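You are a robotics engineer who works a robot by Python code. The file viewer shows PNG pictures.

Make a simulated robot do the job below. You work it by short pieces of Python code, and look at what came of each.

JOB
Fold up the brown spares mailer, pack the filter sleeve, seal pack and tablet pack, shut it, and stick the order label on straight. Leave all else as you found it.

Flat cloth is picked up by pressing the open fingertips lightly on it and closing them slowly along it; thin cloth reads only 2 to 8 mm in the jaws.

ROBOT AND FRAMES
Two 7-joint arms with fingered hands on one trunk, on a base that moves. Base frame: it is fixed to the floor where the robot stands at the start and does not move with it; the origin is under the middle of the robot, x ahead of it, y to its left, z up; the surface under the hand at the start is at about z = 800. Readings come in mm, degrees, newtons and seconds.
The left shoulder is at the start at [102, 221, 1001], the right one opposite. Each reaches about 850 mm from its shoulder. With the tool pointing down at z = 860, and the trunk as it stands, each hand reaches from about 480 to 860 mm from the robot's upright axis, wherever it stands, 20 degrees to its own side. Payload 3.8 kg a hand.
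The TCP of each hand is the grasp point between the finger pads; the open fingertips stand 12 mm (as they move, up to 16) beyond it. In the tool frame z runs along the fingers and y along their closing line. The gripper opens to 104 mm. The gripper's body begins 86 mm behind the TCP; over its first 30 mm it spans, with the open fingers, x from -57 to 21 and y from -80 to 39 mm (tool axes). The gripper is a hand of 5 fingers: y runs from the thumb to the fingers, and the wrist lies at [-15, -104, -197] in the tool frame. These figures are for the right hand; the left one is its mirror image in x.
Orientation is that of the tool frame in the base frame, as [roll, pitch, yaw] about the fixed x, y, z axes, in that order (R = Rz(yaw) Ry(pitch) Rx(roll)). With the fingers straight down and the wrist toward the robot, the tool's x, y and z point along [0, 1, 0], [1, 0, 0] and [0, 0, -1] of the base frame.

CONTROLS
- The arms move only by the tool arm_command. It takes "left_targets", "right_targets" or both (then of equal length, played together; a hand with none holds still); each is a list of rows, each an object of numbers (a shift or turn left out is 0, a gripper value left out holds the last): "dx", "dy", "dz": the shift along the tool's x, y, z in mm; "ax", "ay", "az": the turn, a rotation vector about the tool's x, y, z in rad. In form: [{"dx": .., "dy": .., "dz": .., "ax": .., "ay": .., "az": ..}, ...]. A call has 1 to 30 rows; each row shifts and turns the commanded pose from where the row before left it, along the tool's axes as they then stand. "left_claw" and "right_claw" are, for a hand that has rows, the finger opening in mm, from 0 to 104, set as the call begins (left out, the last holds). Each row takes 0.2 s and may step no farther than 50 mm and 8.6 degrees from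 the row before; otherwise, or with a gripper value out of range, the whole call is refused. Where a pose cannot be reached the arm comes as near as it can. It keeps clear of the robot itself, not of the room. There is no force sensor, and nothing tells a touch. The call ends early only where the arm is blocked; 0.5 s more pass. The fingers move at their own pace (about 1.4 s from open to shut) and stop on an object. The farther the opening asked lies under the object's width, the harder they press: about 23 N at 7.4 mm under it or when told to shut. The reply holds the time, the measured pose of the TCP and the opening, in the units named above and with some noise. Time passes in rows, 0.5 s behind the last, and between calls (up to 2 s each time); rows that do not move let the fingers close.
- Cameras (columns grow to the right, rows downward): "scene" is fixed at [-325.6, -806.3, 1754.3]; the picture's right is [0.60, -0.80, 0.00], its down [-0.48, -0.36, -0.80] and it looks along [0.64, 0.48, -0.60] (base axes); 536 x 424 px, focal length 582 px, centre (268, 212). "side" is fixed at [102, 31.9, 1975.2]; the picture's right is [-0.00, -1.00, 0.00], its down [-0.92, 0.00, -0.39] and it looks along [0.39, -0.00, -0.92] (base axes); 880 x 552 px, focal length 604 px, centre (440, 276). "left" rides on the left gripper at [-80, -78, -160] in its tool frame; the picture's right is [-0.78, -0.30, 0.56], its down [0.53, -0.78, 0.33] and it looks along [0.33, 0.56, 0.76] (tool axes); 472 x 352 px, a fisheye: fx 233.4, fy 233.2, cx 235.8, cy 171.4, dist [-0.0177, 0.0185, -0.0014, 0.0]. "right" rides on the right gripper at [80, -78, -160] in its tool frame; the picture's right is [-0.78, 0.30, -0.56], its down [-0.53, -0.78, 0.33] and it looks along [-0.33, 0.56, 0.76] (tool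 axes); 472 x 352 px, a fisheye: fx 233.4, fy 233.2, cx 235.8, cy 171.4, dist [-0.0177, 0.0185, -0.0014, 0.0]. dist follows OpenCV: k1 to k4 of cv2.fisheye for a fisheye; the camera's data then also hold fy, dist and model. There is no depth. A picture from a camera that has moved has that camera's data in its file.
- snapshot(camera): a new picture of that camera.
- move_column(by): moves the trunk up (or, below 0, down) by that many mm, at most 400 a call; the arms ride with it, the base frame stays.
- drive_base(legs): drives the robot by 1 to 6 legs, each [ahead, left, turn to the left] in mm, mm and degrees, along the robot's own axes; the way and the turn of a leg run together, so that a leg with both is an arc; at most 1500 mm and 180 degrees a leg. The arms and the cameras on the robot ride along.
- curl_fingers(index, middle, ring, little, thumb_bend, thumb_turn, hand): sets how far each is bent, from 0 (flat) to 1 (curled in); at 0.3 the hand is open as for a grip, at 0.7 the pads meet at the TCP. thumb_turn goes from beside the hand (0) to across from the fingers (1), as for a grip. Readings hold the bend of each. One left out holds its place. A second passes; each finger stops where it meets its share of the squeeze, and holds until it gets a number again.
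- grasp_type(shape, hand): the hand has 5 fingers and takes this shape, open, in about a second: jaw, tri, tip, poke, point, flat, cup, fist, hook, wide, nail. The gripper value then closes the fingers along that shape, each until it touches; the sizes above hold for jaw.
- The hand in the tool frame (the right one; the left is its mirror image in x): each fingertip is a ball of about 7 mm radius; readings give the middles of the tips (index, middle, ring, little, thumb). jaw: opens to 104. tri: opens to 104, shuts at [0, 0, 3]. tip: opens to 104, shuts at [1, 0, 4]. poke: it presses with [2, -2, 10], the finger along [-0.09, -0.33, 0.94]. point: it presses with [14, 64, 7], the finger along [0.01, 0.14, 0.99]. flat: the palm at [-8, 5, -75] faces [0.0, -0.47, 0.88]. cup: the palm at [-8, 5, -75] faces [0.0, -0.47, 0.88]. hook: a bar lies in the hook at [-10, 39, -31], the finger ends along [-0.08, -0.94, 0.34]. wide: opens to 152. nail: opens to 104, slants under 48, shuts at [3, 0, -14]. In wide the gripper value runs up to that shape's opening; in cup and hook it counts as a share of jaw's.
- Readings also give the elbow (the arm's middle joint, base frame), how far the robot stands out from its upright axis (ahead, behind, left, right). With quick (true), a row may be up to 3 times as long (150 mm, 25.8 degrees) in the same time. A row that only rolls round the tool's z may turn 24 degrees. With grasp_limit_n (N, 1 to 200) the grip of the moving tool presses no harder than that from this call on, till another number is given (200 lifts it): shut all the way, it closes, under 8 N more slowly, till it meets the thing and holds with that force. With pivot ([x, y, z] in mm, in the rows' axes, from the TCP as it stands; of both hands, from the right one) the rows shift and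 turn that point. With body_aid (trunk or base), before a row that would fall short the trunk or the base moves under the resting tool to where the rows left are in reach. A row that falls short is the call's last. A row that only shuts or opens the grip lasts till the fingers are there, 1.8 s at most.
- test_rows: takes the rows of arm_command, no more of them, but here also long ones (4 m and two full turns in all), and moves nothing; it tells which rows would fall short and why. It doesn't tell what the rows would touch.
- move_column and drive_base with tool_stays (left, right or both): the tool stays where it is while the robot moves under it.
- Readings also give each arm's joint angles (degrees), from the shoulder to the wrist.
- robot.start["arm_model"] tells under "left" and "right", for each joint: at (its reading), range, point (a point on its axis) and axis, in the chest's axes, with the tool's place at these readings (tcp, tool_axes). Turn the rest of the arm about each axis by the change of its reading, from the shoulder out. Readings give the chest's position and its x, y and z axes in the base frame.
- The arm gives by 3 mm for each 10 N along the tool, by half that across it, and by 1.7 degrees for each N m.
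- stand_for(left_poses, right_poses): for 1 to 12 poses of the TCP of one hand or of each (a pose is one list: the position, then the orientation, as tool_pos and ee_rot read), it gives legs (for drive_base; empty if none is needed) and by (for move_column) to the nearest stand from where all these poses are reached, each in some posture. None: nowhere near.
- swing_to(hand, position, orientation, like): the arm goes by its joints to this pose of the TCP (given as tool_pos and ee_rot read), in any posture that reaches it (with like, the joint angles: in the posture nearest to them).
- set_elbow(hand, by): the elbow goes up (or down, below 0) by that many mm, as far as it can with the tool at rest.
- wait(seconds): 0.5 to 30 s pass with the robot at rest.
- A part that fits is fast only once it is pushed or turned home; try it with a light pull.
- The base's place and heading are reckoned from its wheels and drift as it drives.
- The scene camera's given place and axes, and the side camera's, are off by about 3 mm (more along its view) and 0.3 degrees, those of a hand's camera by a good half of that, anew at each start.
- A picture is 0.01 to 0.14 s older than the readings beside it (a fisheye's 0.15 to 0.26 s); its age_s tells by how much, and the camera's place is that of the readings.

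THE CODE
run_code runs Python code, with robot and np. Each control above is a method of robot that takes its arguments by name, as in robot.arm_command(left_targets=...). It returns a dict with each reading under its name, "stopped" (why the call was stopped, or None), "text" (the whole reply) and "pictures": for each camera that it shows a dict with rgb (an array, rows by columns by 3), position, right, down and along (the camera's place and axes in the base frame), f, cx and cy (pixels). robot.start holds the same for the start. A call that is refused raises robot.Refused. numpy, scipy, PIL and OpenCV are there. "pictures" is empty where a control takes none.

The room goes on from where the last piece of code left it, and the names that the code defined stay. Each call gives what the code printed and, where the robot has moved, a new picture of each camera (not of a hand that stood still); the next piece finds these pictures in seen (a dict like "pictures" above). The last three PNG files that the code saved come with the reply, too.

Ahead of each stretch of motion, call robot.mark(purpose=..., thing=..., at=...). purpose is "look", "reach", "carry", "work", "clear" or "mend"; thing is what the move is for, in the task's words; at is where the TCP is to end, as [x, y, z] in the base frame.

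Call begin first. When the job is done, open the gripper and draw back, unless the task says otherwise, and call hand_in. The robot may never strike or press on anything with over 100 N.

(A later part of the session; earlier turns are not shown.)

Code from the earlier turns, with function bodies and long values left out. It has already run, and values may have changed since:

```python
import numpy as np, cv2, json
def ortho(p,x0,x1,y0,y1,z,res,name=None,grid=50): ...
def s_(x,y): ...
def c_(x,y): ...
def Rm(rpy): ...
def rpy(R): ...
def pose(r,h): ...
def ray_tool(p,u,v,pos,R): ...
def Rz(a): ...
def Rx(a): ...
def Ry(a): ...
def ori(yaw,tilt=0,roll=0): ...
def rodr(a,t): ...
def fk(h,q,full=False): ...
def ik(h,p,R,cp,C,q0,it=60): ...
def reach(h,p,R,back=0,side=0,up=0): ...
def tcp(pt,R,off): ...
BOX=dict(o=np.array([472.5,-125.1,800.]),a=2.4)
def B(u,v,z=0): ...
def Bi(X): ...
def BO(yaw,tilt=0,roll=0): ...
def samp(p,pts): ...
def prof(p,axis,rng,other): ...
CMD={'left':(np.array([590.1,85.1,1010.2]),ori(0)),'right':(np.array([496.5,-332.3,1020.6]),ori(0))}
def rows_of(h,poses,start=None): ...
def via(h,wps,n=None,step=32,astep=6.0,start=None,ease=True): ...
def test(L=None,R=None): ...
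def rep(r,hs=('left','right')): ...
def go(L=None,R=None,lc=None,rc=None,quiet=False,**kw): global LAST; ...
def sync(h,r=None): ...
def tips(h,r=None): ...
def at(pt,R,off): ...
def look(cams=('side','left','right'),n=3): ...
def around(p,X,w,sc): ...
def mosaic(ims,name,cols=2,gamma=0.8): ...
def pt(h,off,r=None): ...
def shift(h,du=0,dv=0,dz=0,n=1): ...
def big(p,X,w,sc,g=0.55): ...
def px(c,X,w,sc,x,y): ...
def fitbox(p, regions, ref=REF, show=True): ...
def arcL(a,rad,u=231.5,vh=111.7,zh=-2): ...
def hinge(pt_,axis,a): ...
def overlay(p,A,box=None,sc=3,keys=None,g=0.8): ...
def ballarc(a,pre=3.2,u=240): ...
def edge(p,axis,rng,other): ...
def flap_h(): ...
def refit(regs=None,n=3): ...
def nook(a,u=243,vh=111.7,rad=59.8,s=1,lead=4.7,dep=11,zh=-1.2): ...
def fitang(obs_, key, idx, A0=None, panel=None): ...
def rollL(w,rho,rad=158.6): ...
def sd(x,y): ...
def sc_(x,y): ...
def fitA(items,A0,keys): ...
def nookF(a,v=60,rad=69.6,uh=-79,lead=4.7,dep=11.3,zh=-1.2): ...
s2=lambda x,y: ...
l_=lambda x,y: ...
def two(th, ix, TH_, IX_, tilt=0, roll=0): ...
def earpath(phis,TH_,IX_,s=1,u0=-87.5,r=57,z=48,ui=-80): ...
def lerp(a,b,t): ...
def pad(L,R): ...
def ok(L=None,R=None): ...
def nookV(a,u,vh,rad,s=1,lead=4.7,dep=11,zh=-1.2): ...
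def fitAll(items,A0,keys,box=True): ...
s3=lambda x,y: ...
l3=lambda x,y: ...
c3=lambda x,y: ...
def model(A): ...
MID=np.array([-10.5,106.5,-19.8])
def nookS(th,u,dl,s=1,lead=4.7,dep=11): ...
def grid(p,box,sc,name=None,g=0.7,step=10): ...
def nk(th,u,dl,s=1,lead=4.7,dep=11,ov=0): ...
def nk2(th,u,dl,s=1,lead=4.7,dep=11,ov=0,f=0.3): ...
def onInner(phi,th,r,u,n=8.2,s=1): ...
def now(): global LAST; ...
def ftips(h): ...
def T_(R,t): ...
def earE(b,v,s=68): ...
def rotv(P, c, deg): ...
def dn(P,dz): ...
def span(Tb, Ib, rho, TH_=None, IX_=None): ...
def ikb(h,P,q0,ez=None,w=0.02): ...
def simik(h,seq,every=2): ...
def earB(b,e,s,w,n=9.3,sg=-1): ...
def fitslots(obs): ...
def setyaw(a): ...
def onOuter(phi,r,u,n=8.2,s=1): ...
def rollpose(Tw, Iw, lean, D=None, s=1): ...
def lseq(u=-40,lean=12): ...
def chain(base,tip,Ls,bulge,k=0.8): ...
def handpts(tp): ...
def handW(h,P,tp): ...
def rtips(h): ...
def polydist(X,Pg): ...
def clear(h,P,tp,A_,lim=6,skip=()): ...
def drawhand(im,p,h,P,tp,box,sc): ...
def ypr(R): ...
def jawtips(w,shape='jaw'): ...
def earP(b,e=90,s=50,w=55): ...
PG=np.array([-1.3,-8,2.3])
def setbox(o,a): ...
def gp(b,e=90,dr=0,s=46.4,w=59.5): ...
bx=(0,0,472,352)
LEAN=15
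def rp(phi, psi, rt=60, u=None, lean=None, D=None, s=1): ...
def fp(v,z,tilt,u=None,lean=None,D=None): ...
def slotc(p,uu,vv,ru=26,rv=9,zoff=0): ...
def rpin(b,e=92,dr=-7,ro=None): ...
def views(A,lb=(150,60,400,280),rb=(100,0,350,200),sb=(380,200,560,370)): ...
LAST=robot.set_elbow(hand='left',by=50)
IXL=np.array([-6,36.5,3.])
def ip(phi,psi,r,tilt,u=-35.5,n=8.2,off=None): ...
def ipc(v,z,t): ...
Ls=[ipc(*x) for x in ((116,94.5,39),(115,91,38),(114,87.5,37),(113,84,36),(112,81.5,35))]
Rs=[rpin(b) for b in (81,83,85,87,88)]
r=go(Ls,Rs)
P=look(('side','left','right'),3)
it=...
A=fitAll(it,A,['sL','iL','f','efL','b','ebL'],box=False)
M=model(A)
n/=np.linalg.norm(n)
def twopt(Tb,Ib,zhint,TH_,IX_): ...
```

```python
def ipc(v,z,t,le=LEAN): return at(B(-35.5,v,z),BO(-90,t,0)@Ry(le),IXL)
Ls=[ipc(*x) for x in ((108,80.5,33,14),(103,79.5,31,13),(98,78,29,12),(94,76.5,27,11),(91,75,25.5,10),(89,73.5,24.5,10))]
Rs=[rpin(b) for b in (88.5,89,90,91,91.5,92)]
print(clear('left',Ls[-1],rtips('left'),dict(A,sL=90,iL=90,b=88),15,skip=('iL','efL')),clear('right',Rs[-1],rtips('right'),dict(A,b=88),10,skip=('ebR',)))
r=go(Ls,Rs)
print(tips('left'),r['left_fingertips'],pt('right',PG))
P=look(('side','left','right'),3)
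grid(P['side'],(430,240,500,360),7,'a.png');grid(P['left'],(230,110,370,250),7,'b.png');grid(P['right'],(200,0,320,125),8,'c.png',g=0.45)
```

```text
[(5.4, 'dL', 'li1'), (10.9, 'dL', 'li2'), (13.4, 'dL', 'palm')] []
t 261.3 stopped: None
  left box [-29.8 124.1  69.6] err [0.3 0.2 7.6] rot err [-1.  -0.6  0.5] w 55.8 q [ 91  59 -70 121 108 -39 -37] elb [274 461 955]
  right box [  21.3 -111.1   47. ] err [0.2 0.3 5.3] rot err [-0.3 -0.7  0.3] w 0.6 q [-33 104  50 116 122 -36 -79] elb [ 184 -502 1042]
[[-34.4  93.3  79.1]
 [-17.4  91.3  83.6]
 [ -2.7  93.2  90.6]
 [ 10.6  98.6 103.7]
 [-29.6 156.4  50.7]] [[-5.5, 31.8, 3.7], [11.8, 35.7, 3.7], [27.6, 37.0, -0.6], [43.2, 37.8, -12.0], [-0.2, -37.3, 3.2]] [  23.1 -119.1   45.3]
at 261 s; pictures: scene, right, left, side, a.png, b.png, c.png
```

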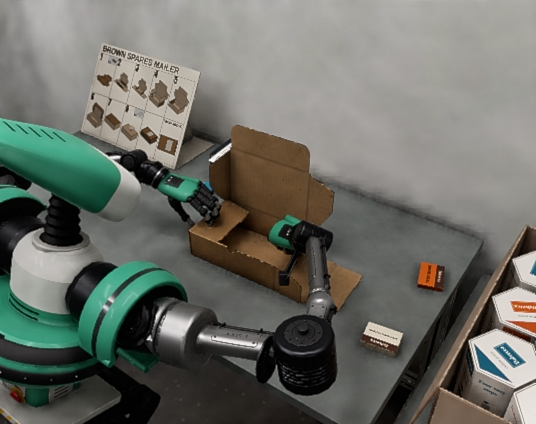

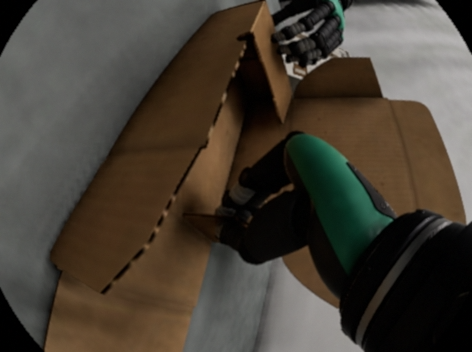

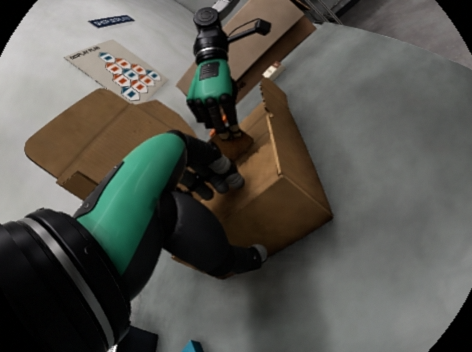

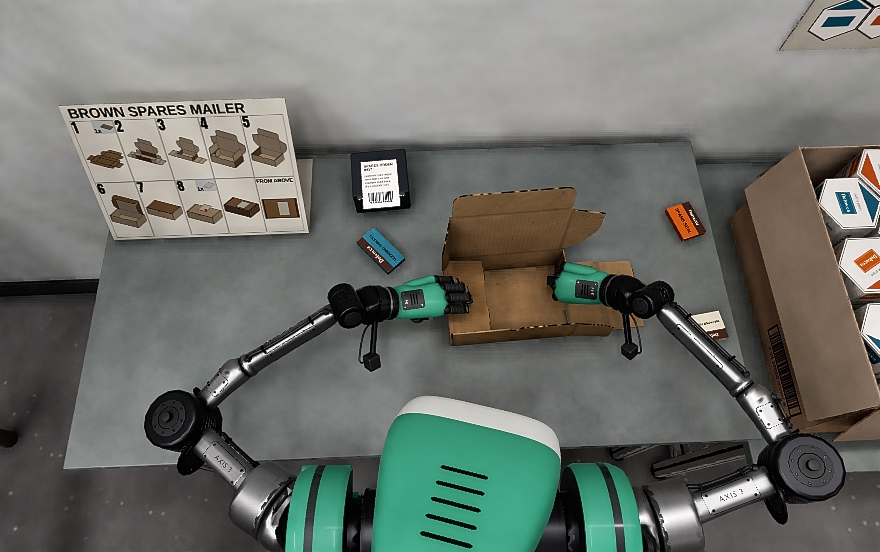

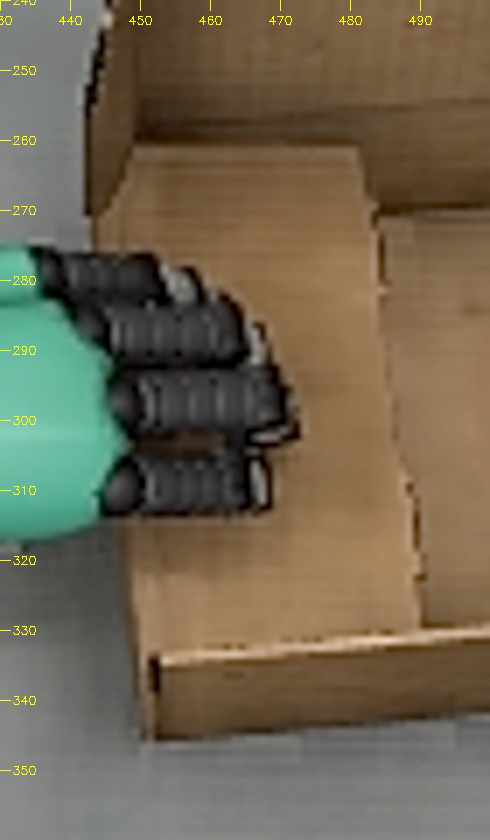

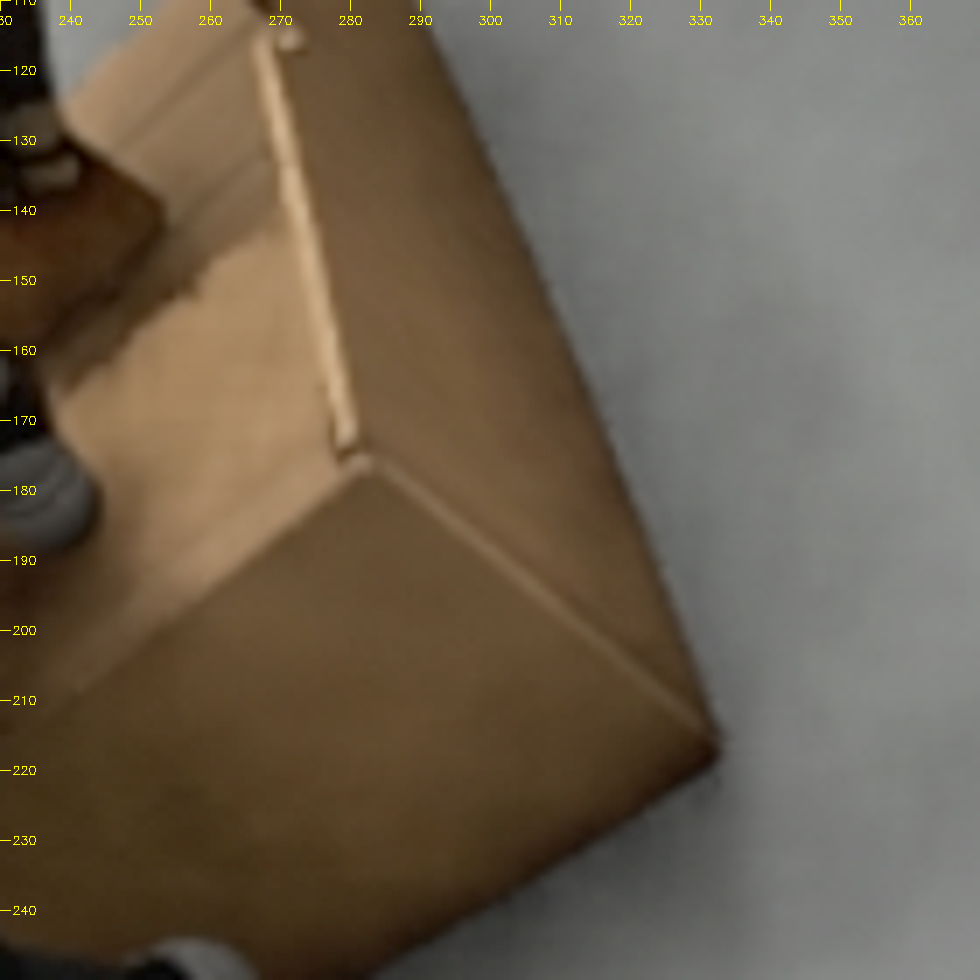

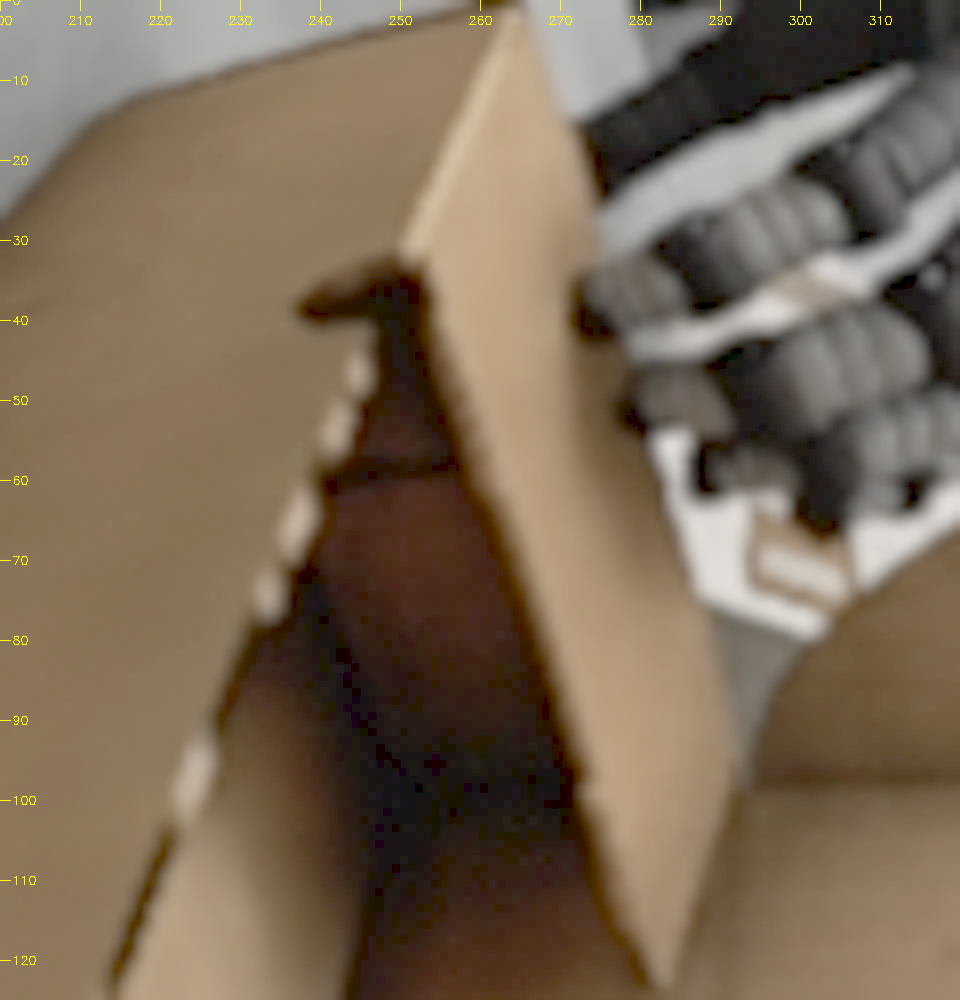

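```python
it=[((P['side'],490,329.5),'iL',1),((P['side'],481,261),'iL',2),((P['side'],450.5,334.5),'sL',1),((P['side'],453,334),'f',2),
((P['left'],282,175.5),'sL',1),((P['left'],332.5,218),'sL',0),((P['left'],279.5,173),'f',2),
((P['right'],282,124),'iL',2)]
A.update(efL=90,ebL=90,b=87)
A=fitAll(it,A,['sL','iL','f'],box=False)
PTT=np.array([[14,64,4.],[-9,-3,-50],[-25,-5,-58],[-36,-5,-64],[8,12,-38]]);PTO=np.array([14,64,4.])
def rpt(psi,r,R,u=8,n=8.2,phi=90): return at(onInner(phi,psi-phi,r,u,n=n),R,PTO)
for yw,ti,ro in ((75,25,-15),(65,25,-10),(80,30,-10),(60,20,0)):
    print(yw,ti,ro)
    for psi,dt in ((196,-12),(230,-5),(270,0)):
        Pq=rpt(psi,57,BO(yw,ti+dt,ro));A_=dict(A,iL=psi-90,ebR=45)
        X1,r1,_=handW('right',Pq,PTT);X2,r2,_=handW('left',pose(LAST,'left'),rtips('left'))
        dh=(np.linalg.norm(X1[:,None]-X2[None],axis=2)-r1[:,None]-r2[None]).min()
        print('  ',psi,Bi(Pq[0]+Pq[1]@PTO).round(0),'hands',dh.round(0),clear('right',Pq,PTT,A_,12),ikb('right',Pq,LAST['right_joint angles'])[1].round(1))
print(LAST['left_bend'])
```

```text
{'o': array([ 533.8, -105.7,  800. ]), 'a': np.float64(4.6473857154801905)} {'dL': 76, 'b': 87, 'l': 2.3, 'f': 90.5, 'efL': 90, 'efR': -8, 'ebL': 90, 'iL': 100.5, 'sL': 90.4, 'ebR': 92} res [-0.2  0.9  0.4 -0.5  0.8  0.6 -0.6  0.2  0.1  0.3  1.1  1.2  0.8  2.4 -0.  -0.2]
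75 25 -15
   196 [ 8. 60. 69.] hands 18.0 [(0.3, 'iL', 'ixT')] 0.0
   230 [ 8. 74. 36.] hands 22.0 [(0.0, 'iL', 'ixT')] 0.0
   270 [  8. 108.  15.] hands 16.0 [(-0.1, 'iL', 'ixT'), (3.6, 'f', 'wrist'), (4.4, 'ebL', 'ixT'), (5.7, 'base', 'th2'), (6.2, 'base', 'thT'), (6.2, 'iL', 'ix2'), (6.9, 'sL', 'ixT'), (8.0, 'table', 'th2'), (8.3, 'base', 'ixT'), (8.6, 'base', 'th1'), (9.3, 'efL', 'ixT'), (11.0, 'base', 'mi2'), (11.0, 'base', 'miT'), (11.4, 'ebL', 'ix2'), (11.4, 'efL', 'ix2'), (11.5, 'f', 'cam')] 0.0
65 25 -10
   196 [ 8. 60. 69.] hands 18.0 [(0.3, 'iL', 'ixT')] 0.0
   230 [ 8. 74. 36.] hands 22.0 [(0.0, 'iL', 'ixT')] 0.0
   270 [  8. 108.  15.] hands 15.0 [(-5.1, 'f', 'wrist'), (-0.1, 'iL', 'ixT'), (4.4, 'ebL', 'ixT'), (5.9, 'base', 'th2'), (5.9, 'iL', 'ix2'), (6.4, 'base', 'thT'), (6.9, 'sL', 'ixT'), (7.6, 'f', 'palm'), (8.2, 'table', 'th2'), (8.3, 'base', 'ixT'), (8.9, 'base', 'th1'), (9.3, 'efL', 'ixT'), (10.0, 'base', 'mi2'), (10.0, 'base', 'miT'), (11.0, 'ebL', 'ix2'), (11.1, 'f', 'th1'), (11.3, 'efL', 'ix2')] 0.0
80 30 -10
   196 [ 8. 60. 69.] hands 21.0 [(0.3, 'iL', 'ixT')] 0.0
   230 [ 8. 74. 36.] hands 27.0 [(0.0, 'iL', 'ixT')] 0.0
   270 [  8. 108.  15.] hands 21.0 [(-2.0, 'f', 'cam'), (-1.6, 'base', 'th2'), (-1.2, 'base', 'th1'), (-1.1, 'base', 'thT'), (-0.1, 'iL', 'ixT'), (0.7, 'table', 'th2'), (3.7, 'base', 'mi2'), (3.7, 'base', 'miT'), (4.4, 'ebL', 'ixT'), (6.9, 'sL', 'ixT'), (8.3, 'base', 'ixT'), (9.1, 'iL', 'ix2'), (9.2, 'f', 'wrist'), (9.3, 'efL', 'ixT'), (9.9, 'base', 'ri2'), (9.9, 'base', 'riT'), (10.7, 'efR', 'wrist')] 0.0
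60 20 0
   196 [ 8. 60. 69.] hands 19.0 [(0.3, 'iL', 'ixT')] 0.0
   230 [ 8. 74. 36.] hands 24.0 [(0.0, 'iL', 'ixT')] 0.0
   270 [  8. 108.  15.] hands 14.0 [(-0.1, 'iL', 'ixT'), (4.4, 'ebL', 'ixT'), (5.7, 'iL', 'ix2'), (6.9, 'sL', 'ixT'), (8.3, 'base', 'ixT'), (9.3, 'efL', 'ixT'), (10.3, 'ebL', 'ix2'), (10.6, 'table', 'ixT')] 0.0
[0.51, 0.48, 0.48, 0.48, 0.48, 1.0]
at 261 s; pictures: none, as the robot has not moved
```

```python
FLT=np.array([[11.9,96.1,-23.8],[-8.9,108,-21.1],[-33,97.7,-23.7],[-54.6,75.7,-35.7],[40.9,57.5,-47.6]]);print(MID)
def hands(PL,tl,PR,tr):
    X1,r1,_=handW('right',PR,tr);X2,r2,_=handW('left',PL,tl);return (np.linalg.norm(X1[:,None]-X2[None],axis=2)-r1[:,None]-r2[None]).min().round(0)
def rft(psi,r,ti,u=5,n=8.2,phi=90,yw=86): return at(onInner(phi,psi-phi,r,u,n=n),BO(yw,ti,0),MID)
for psi,ti in ((191,-12),(210,-8),(230,-3),(250,2),(270,6)):
    Pq=rft(psi,57,ti);A_=dict(A,iL=psi-90,ebR=45)
    print('  ',psi,Bi(Pq[0]+Pq[1]@MID).round(0),'hands',hands(pose(LAST,'left'),rtips('left'),Pq,FLT),clear('right',Pq,FLT,A_,12),ikb('right',Pq,LAST['right_joint angles']))
p0,R_0=CMD['right']
hovR=at(B(5,35,105),BO(86,-10,0),MID)
W=[(p0+[0,0,6],R_0),(p0+[-3,-3,20],R_0),at(B(10,-112,92),BO(86,0,-20),(0,0,3)),hovR]
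Rs=[(p0+[0,0,3],R_0),(p0+[0,0,5],R_0),(p0+[0,0,6],R_0)]+via('right',W[1:],start=W[0],astep=7.5)
for i,Pq in enumerate(Rs): print(i,Bi(Pq[0]).round(0),clear('right',Pq,jawtips(min(80,15*(i+1)),'tri'),dict(A,ebR=50),8))
print(clear('right',hovR,FLT,A,15),ok(R=Rs+[rft(191,57,-12),rft(270,57,6)]))
```

```text
[-10.5 106.5 -19.8]
   191 [ 5. 60. 74.] hands 21.0 [(0.9, 'iL', 'miT'), (7.7, 'iL', 'riT'), (7.8, 'iL', 'ixT')] (array([-30.2, 134.3,  52.3,  98.8, 136.9, -65.2, -55.2]), np.float64(0.009349878603618005), array([ 279.2, -411.5, 1131.3]))
   210 [ 5. 63. 54.] hands 28.0 [(0.2, 'iL', 'miT'), (9.0, 'iL', 'ixT'), (9.5, 'iL', 'riT')] (array([-33.8, 131.9,  52.1, 100.2, 137.3, -60.8, -57.9]), np.float64(0.008700298619525247), array([ 280.3, -420.7, 1114.8]))
   230 [ 5. 74. 36.] hands 30.0 [(-0.5, 'iL', 'miT'), (9.5, 'iL', 'ixT'), (10.6, 'iL', 'riT')] (array([-38.4, 130. ,  52.6, 101.2, 138.8, -55.7, -61.5]), np.float64(0.008275874959420396), array([ 283.4, -427.4, 1096.5]))
   250 [ 5. 89. 23.] hands 30.0 [(-1.1, 'iL', 'miT'), (9.6, 'iL', 'ixT'), (11.0, 'iL', 'riT')] (array([-43.5, 129.2,  54. , 101.7, 141.2, -50.9, -65.2]), np.float64(0.008218659234661673), array([ 288.6, -430. , 1079.3]))
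   270 [  5. 108.  15.] hands 29.0 [(-1.5, 'iL', 'miT'), (3.0, 'ebL', 'miT'), (5.3, 'efL', 'miT'), (5.5, 'sL', 'miT'), (9.1, 'iL', 'ixT'), (9.7, 'base', 'miT'), (10.6, 'iL', 'riT'), (11.2, 'base', 'ixT'), (11.3, 'base', 'riT')] (array([-47.8, 129.7,  55.8, 101.8, 143.4, -47. , -67.9]), np.float64(0.008392353728133451), array([ 295.5, -428.2, 1066.3]))
0 [  21. -111.   45.] []
1 [  21. -111.   47.] []
2 [  21. -111.   48.] []
3 [  17. -114.   63.] []
4 [  14. -113.   79.] []
5 [  10. -112.   93.] []
6 [   4. -107.   99.] []
7 [ -3. -95. 102.] []
8 [ -8. -83. 104.] []
9 [-13. -72. 104.] []
[] True
at 261 s; pictures: scene, side
```

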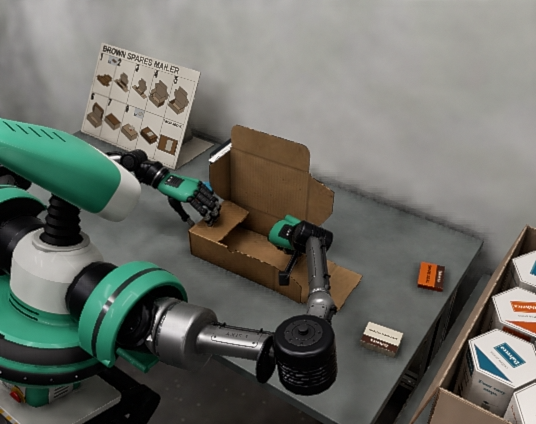

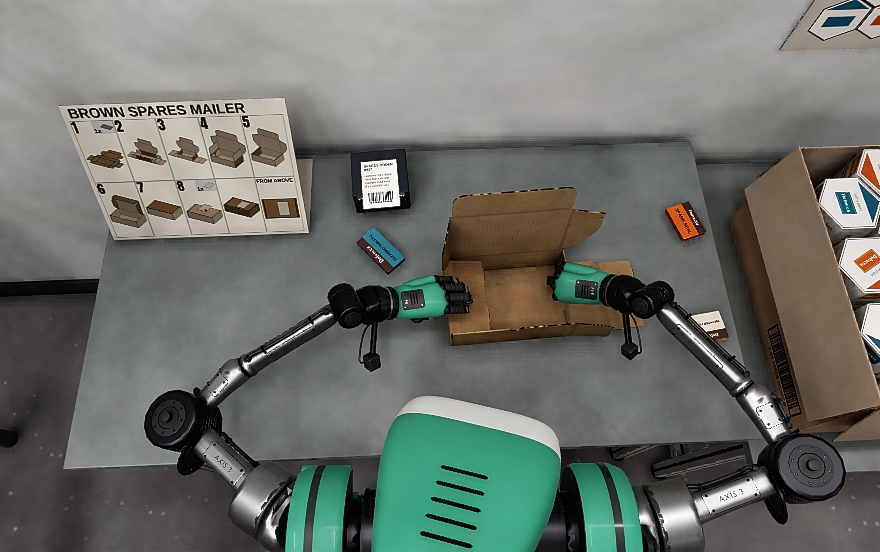

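```python
robot.mark(purpose='reach',thing='brown spares mailer (left inner wall)',at=hovR[0].round(1).tolist())
r=go(R=Rs,rc=85)
LAST=robot.grasp_type(shape='flat',hand='right');rep(LAST)
print(tips('left'),tips('right'),LAST['right_fingertips'])
P=look(('side','left','right','scene'),3)
A.update(ebR=47)
overlay(P['left'],A,bx,2.5).save('a.png');overlay(P['right'],A,bx,2.5).save('b.png');overlay(P['side'],A,(380,160,680,380),4).save('c.png')
```

```text
t 263.8 stopped: None
  right box [-12.6 -72.9 103.5] err [ 0.4 -0.5 -0.5] rot err [ 0.1 -0.1  0.1] w 84.4 q [-30 130  55  97 137 -70 -57] elb [ 267 -427 1125]
t 264.7 stopped: None
  left box [-28.3 123.3  67. ] err [ 1.9 -0.4  5. ] rot err [-0.8 -0.4  0.1] w 58.9 q [ 91  59 -70 121 108 -39 -37] elb [269 457 958]
  right box [-12.6 -73.  103.7] err [ 0.4 -0.6 -0.3] rot err [ 0.  -0.3  0.2] w 95.9 q [-30 130  55  97 137 -70 -57] elb [ 267 -427 1125]
[[-33.4  88.3  77.5]
 [-16.   90.4  80.9]
 [ -1.3  92.3  87.9]
 [ 12.   97.5 100.9]
 [-27.9 155.7  48.2]] [[-17.   23.4 109. ]
 [  6.   29.6 101. ]
 [ 25.   15.4 104.2]
 [ 48.3  -4.8 121.3]
 [-56.  -10.4 139.6]] [[10.8, 93.5, -21.9], [-11.7, 102.5, -15.3], [-31.6, 89.3, -16.1], [-56.3, 68.0, -29.6], [47.3, 52.4, -45.9]]
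at 265 s; pictures: scene, right, side, a.png, b.png, c.png
```

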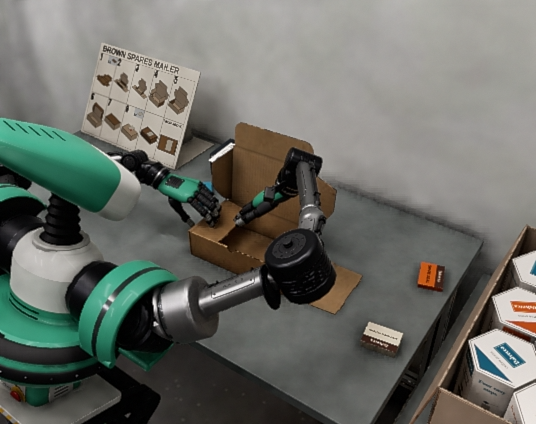

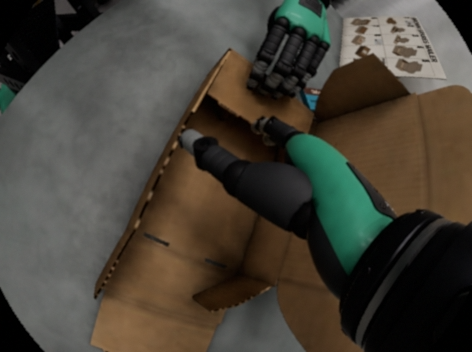

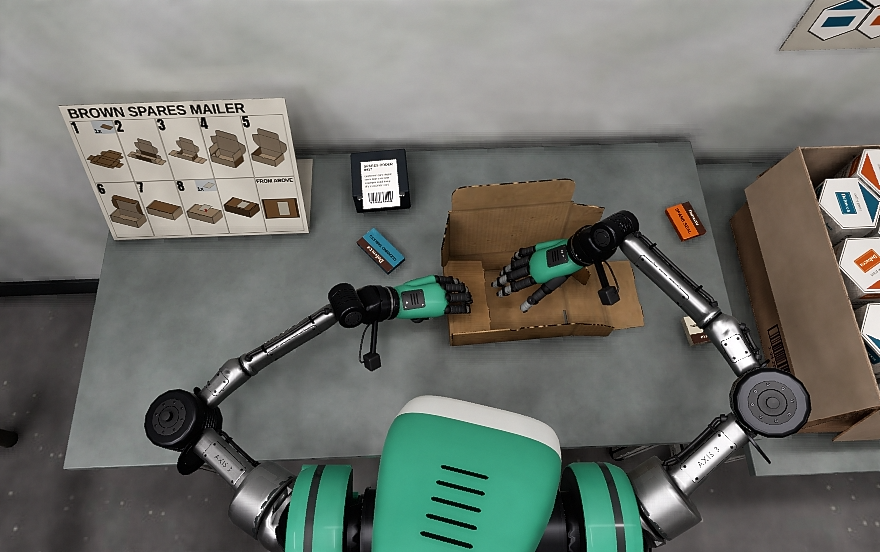

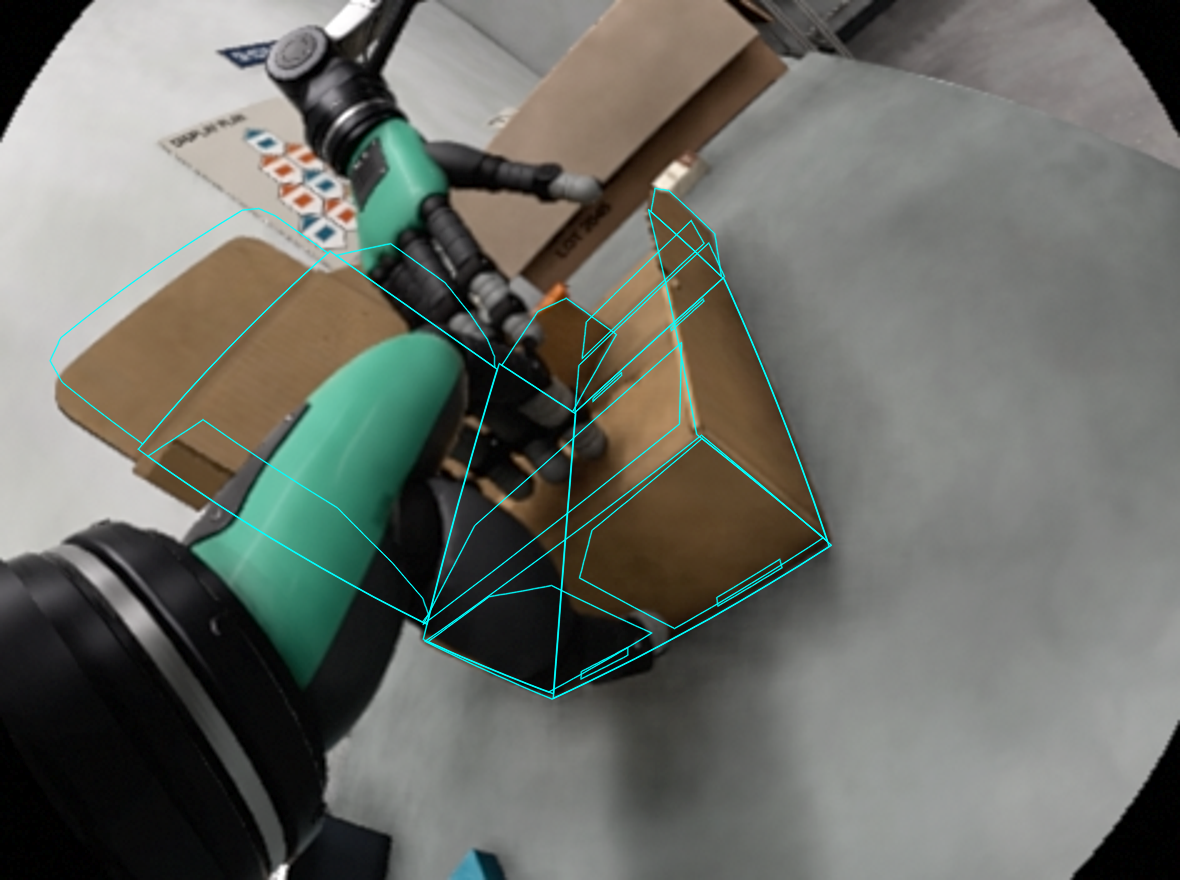

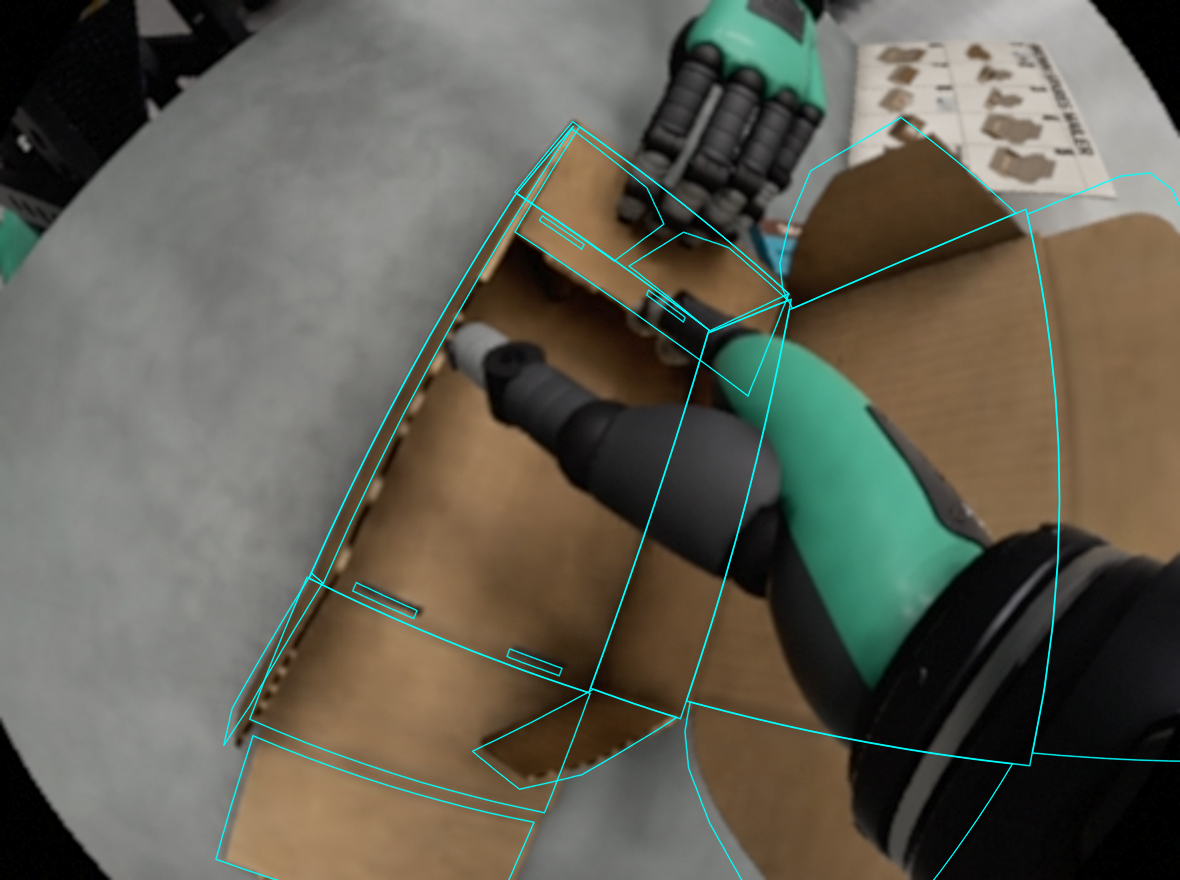

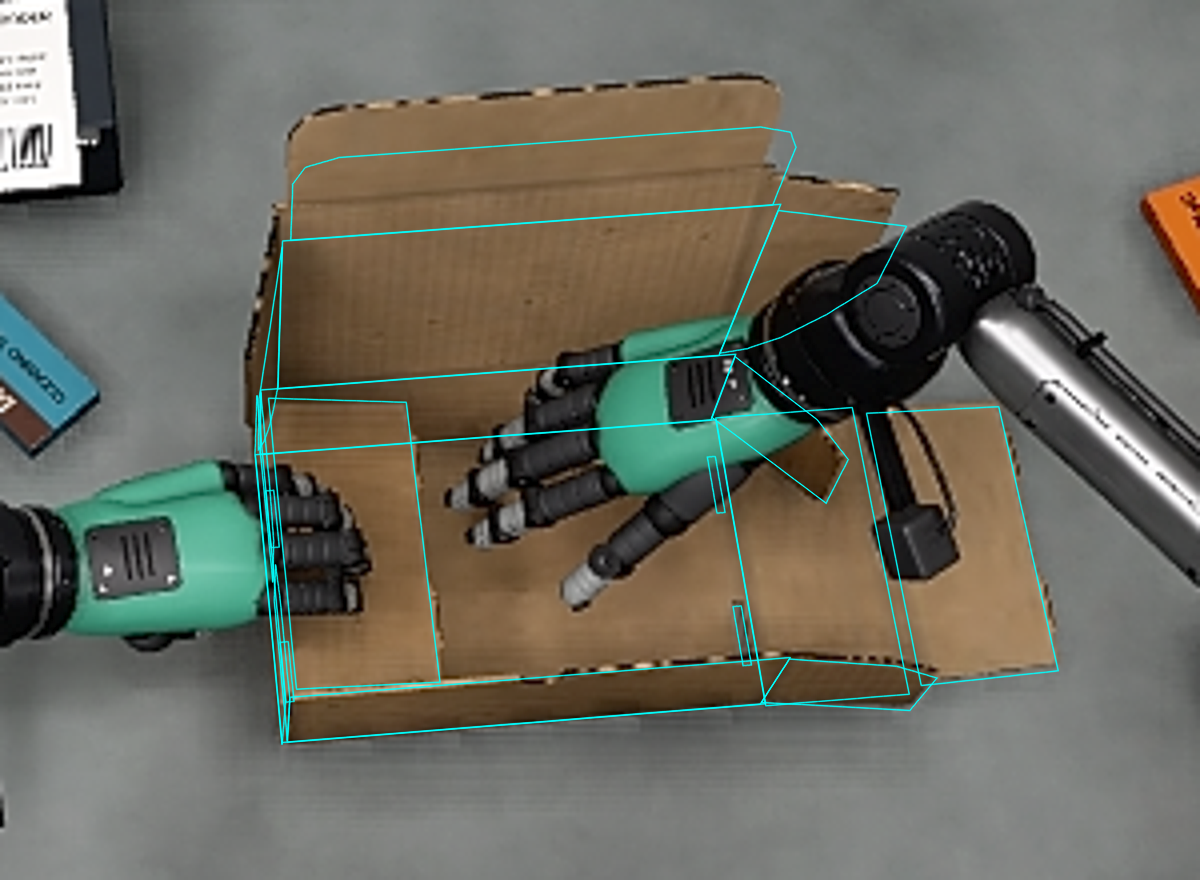

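```python
robot.mark(purpose='work',thing='brown spares mailer (left inner wall)',at=rft(270,57,6)[0].round(1).tolist())
LAST=robot.curl_fingers(thumb_bend=0.65,hand='left');print(tips('left'),LAST['left_bend']);rep(LAST,['left'])
W=[rft(185,58,-12,n=12),rft(200,57,-10),rft(215,57,-7),rft(230,57,-3),rft(245,57,1),rft(258,57,4),rft(266,57,6)]
Rs=via('right',W,step=13)
print(len(Rs))
r=go(R=Rs);rep(r,['left']);print(tips('left'),tips('right'),r['right_fingertips']);print(r['text'][:300])
P=look(('side','left','right','scene'),3)
A.update(iL=165,b=87,l=-3)
overlay(P['left'],A,(100,60,400,320),3.5).save('a.png');overlay(P['right'],A,(100,30,400,290),3.5,g=0.55).save('b.png');grid(P['side'],(420,240,520,360),8,'c.png')
```

```text
[[-33.6  88.   77.5]
 [-16.3  90.1  80.9]
 [ -1.5  92.   87.9]
 [ 11.8  97.2 100.9]
 [-31.4 134.6  57.8]] [0.47, 0.48, 0.48, 0.48, 0.66, 1.0]
t 265.6 stopped: None
  left box [-28.5 123.   67. ] err [ 1.7 -0.7  5. ] rot err [-0.8 -0.4  0.1] w 35.8 q [ 91  59 -70 121 108 -39 -37] elb [269 457 958]
14
STOPPED t: 269.0
left_tool_pos: [493.9, 21.5, 865.2]
left_ee_rot: [155.6, -9.0, 9.2]
left_width: 37.8
left_shape: fingers
left_bend: [0.46, 0.47, 0.48, 0.48, 0.63, 1.0]
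left_fingertips: [[-7.1, 38.3, 4.5], [11.5, 37.5, 3.9], [27.6, 37.0, -0.6], [43.2, 37.8, -12.0], [-1.2, -15.2, 1.9]]
left_joint angles: [90.9, 59.5, -70.0, 120.5, 108.0, -40.0, -36.8]
left_elbow: [267.8, 457.6, 959.0]
right_tool_pos: [534.8, -114.9, 822.3]
right_ee_rot: [161.2, 2.0, 176.9]
right_width: 95.9
right_shape: flat
right_bend: [0.05, 0.03, 0.03, 0.0, 0.32, 0.0]
right_fingertips: [[13.2, 91.0, -18.9], [-9.4, 100.8, -14.4], [-30.7, 93.7, -20.4], [-55.9, 76.4, -36.8], [41.1, 57.0, -47.1]]
right_joint angles: [-53.4, 120.3, 63.9, 101.6, 151.0, -47.3, -76.1]
right_elbow: [268.7, -458.5, 1039.0]
right joints allow a turn about the tool's z of: [50.0, -80.0]
trunk travel left (down, up): [-101.0, 356.0]
robot x, y, heading: [-2.2, 2.0, 0.1]
stands out: [598.0, 317.0, 530.0, 535.0]
chest position: [63.1, -0.8, 1014.1]
chest axes: [[0.9465, 0.0011, -0.3228], [-0.0009, 1.0, 0.0005], [0.3228, -0.0002, 0.9465]]
stopped in row 14 (right hand): the arm was blocked; the commanded pose is now the measured one
t 269.0 stopped: stopped in row 14 (right hand): the arm was blocked; the commanded pose is now the measured one
  right box [ 0.3 -9.2 22.3] err [13.8 -9.1 36.9] rot err [12.8 -2.3 -3.5] w 95.9 q [-53 120  64 102 151 -47 -76] elb [ 269 -458 1039]
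t 269.0 stopped: stopped in row 14 (right hand): the arm was blocked; the commanded pose is now the measured one
  left box [-29.4 130.   65.2] err [0.2 6.2 3.2] rot err [0.4 0.2 0.4] w 37.8 q [ 91  60 -70 120 108 -40 -37] elb [268 458 959]
[[-35.4  92.7  75.7]
 [-17.1  95.2  78.8]
 [ -2.1  98.7  85.2]
 [ 11.3 103.7  98.2]
 [-30.4 143.1  57.1]] [[ -3.6  72.1  69. ]
 [ 20.2  79.7  68.7]
 [ 40.   68.3  72.8]
 [ 61.7  43.4  83.7]
 [-37.4  35.   83.8]] [[13.2, 91.0, -18.9], [-9.4, 100.8, -14.4], [-30.7, 93.7, -20.4], [-55.9, 76.4, -36.8], [41.1, 57.0, -47.1]]
t: 269.0
left_tool_pos: [493.9, 21.5, 865.2]
left_ee_rot: [155.6, -9.0, 9.2]
left_width: 37.8
left_shape: fingers
left_bend: [0.46, 0.47, 0.48, 0.48, 0.63, 1.0]
left_fingertips: [[-7.1, 38.3, 4.5], [11.5, 37.5, 3.9], [27.6, 37.0, -0.6], [43.2, 37.8, -12.0], [-1.2, -15.2, 1.9]]
left_joint angles: [90
at 269 s; pictures: scene, right, left, side, a.png, b.png, c.png
```

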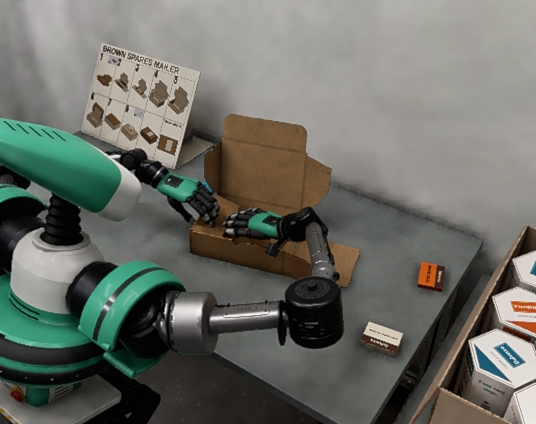

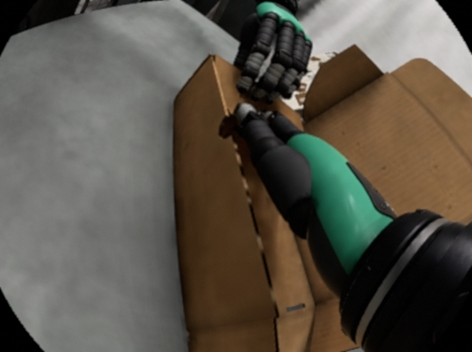

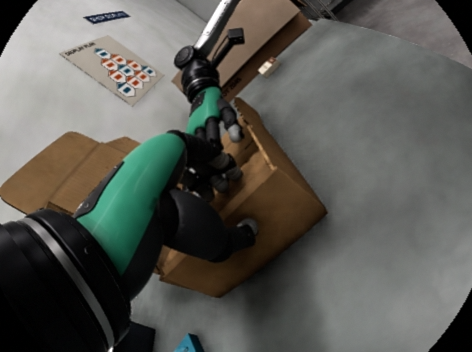

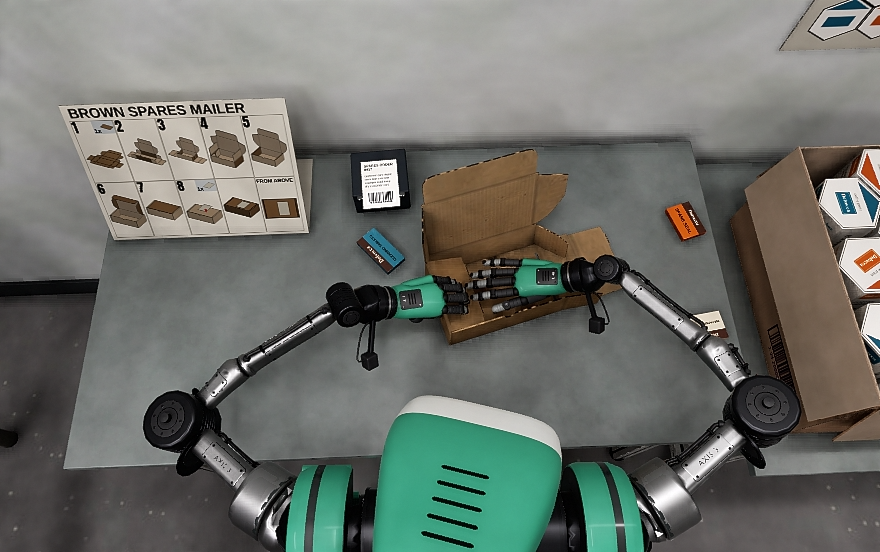

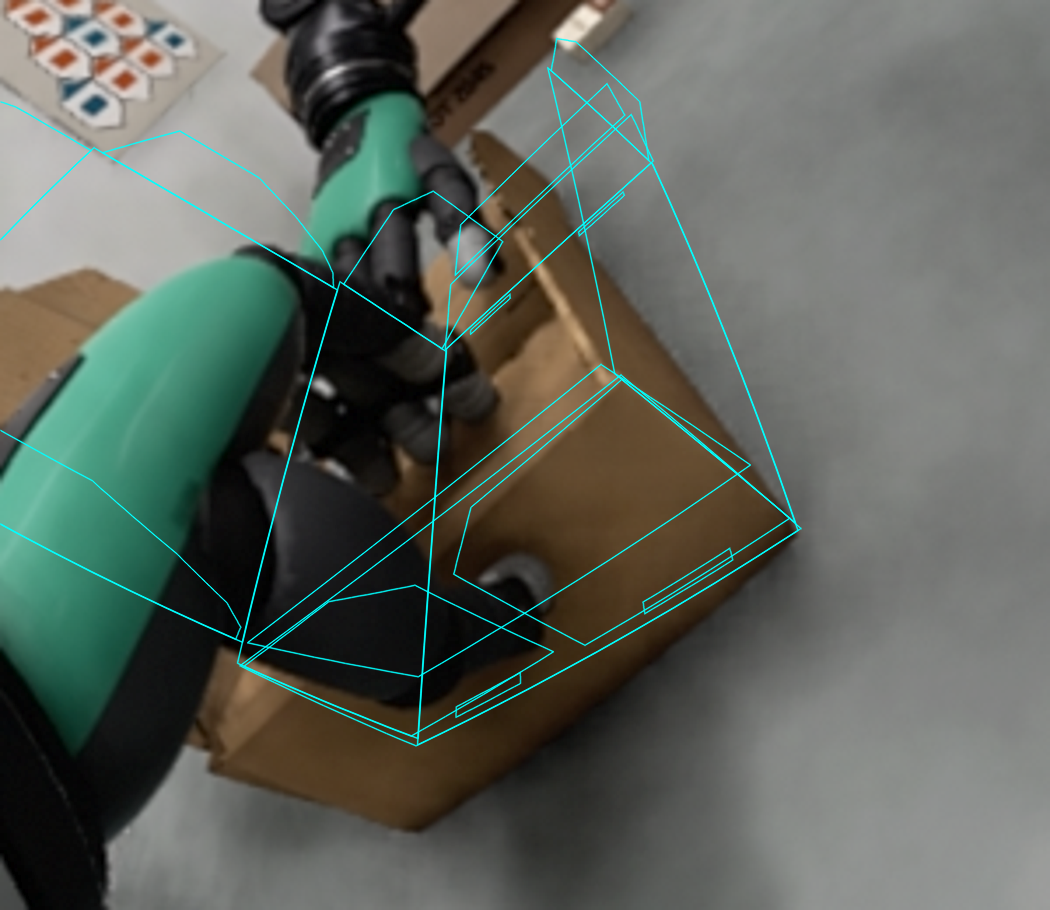

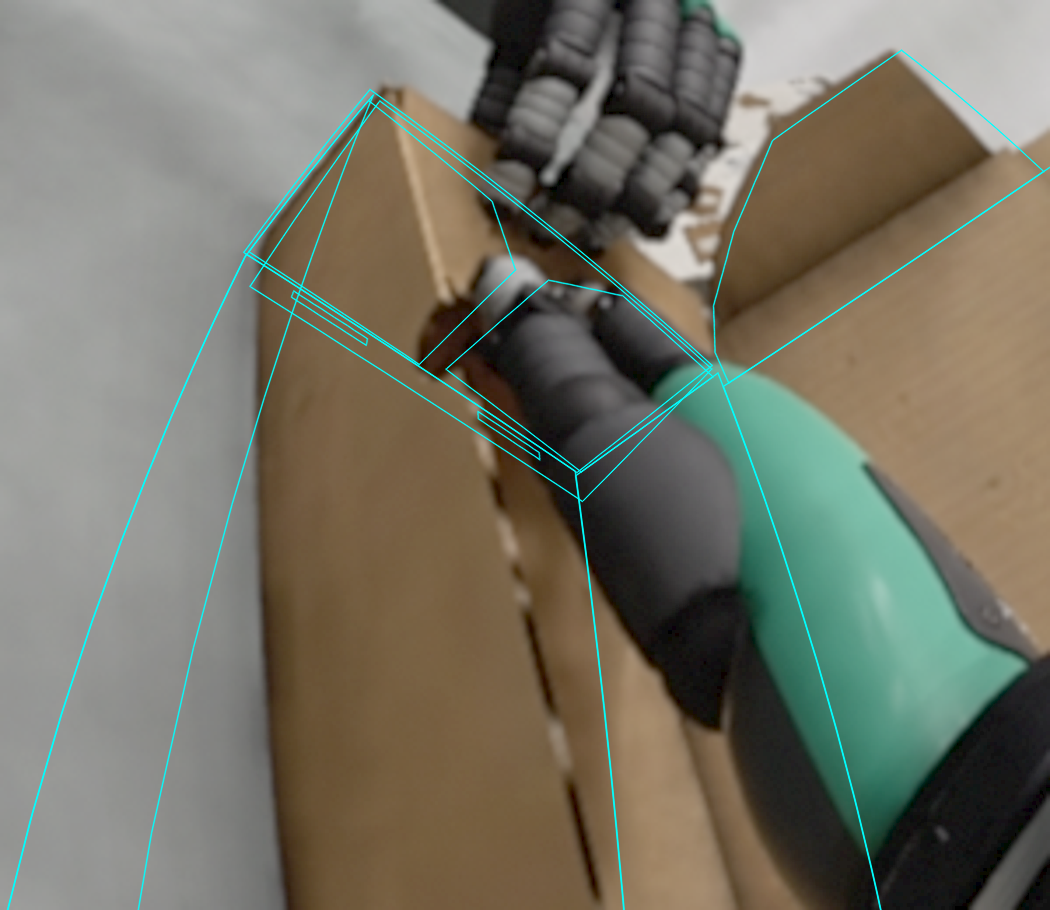

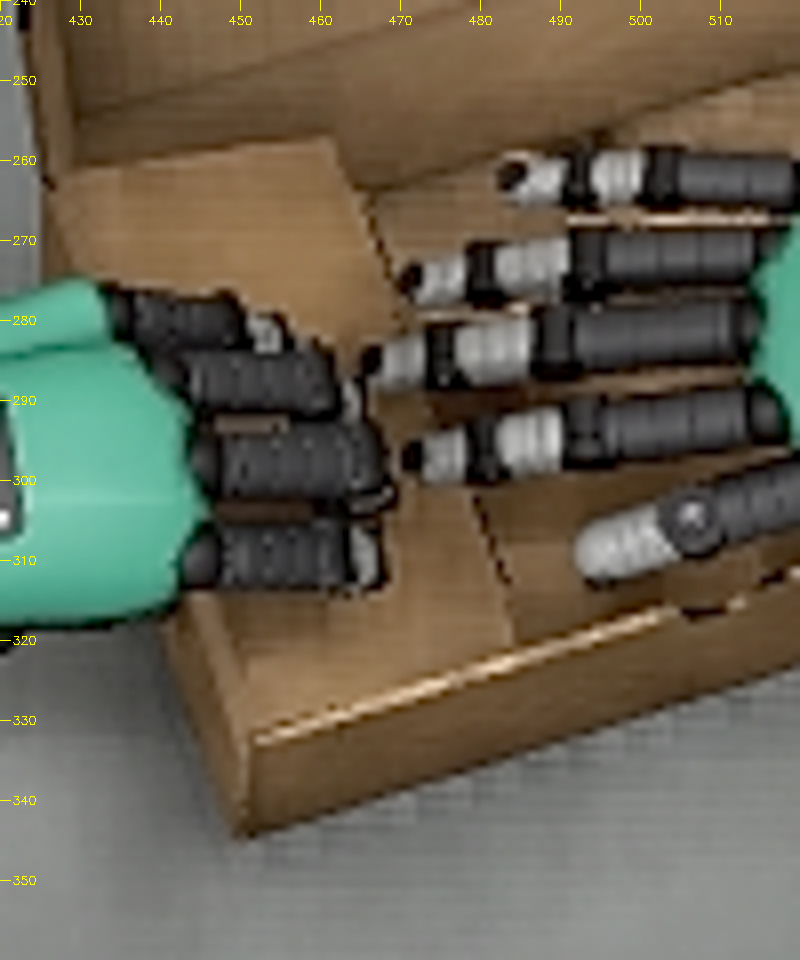

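```python
sync('right')
print(ftips('right'),ftips('left'))
P=look(('side','left','right','scene'),5)
grid(P['side'],(410,210,630,360),5,'a.png');grid(P['scene'],(180,180,330,290),7,'b.png',g=0.6);grid(P['left'],(140,150,350,310),5,'c.png',g=0.6)
```

```text
[[ -8.8  74.7  51. ]
 [ 17.   82.6  49. ]
 [ 36.2  72.   54. ]
 [ 57.2  47.3  66. ]
 [-40.8  38.2  69. ]] [[-35.5  91.9  76. ]
 [-17.3  93.4  78. ]
 [ -1.9  97.2  85. ]
 [ 11.5 102.1  98. ]
 [-29.4 141.6  57. ]]
at 269 s; pictures: scene, side, a.png, b.png, c.png
```

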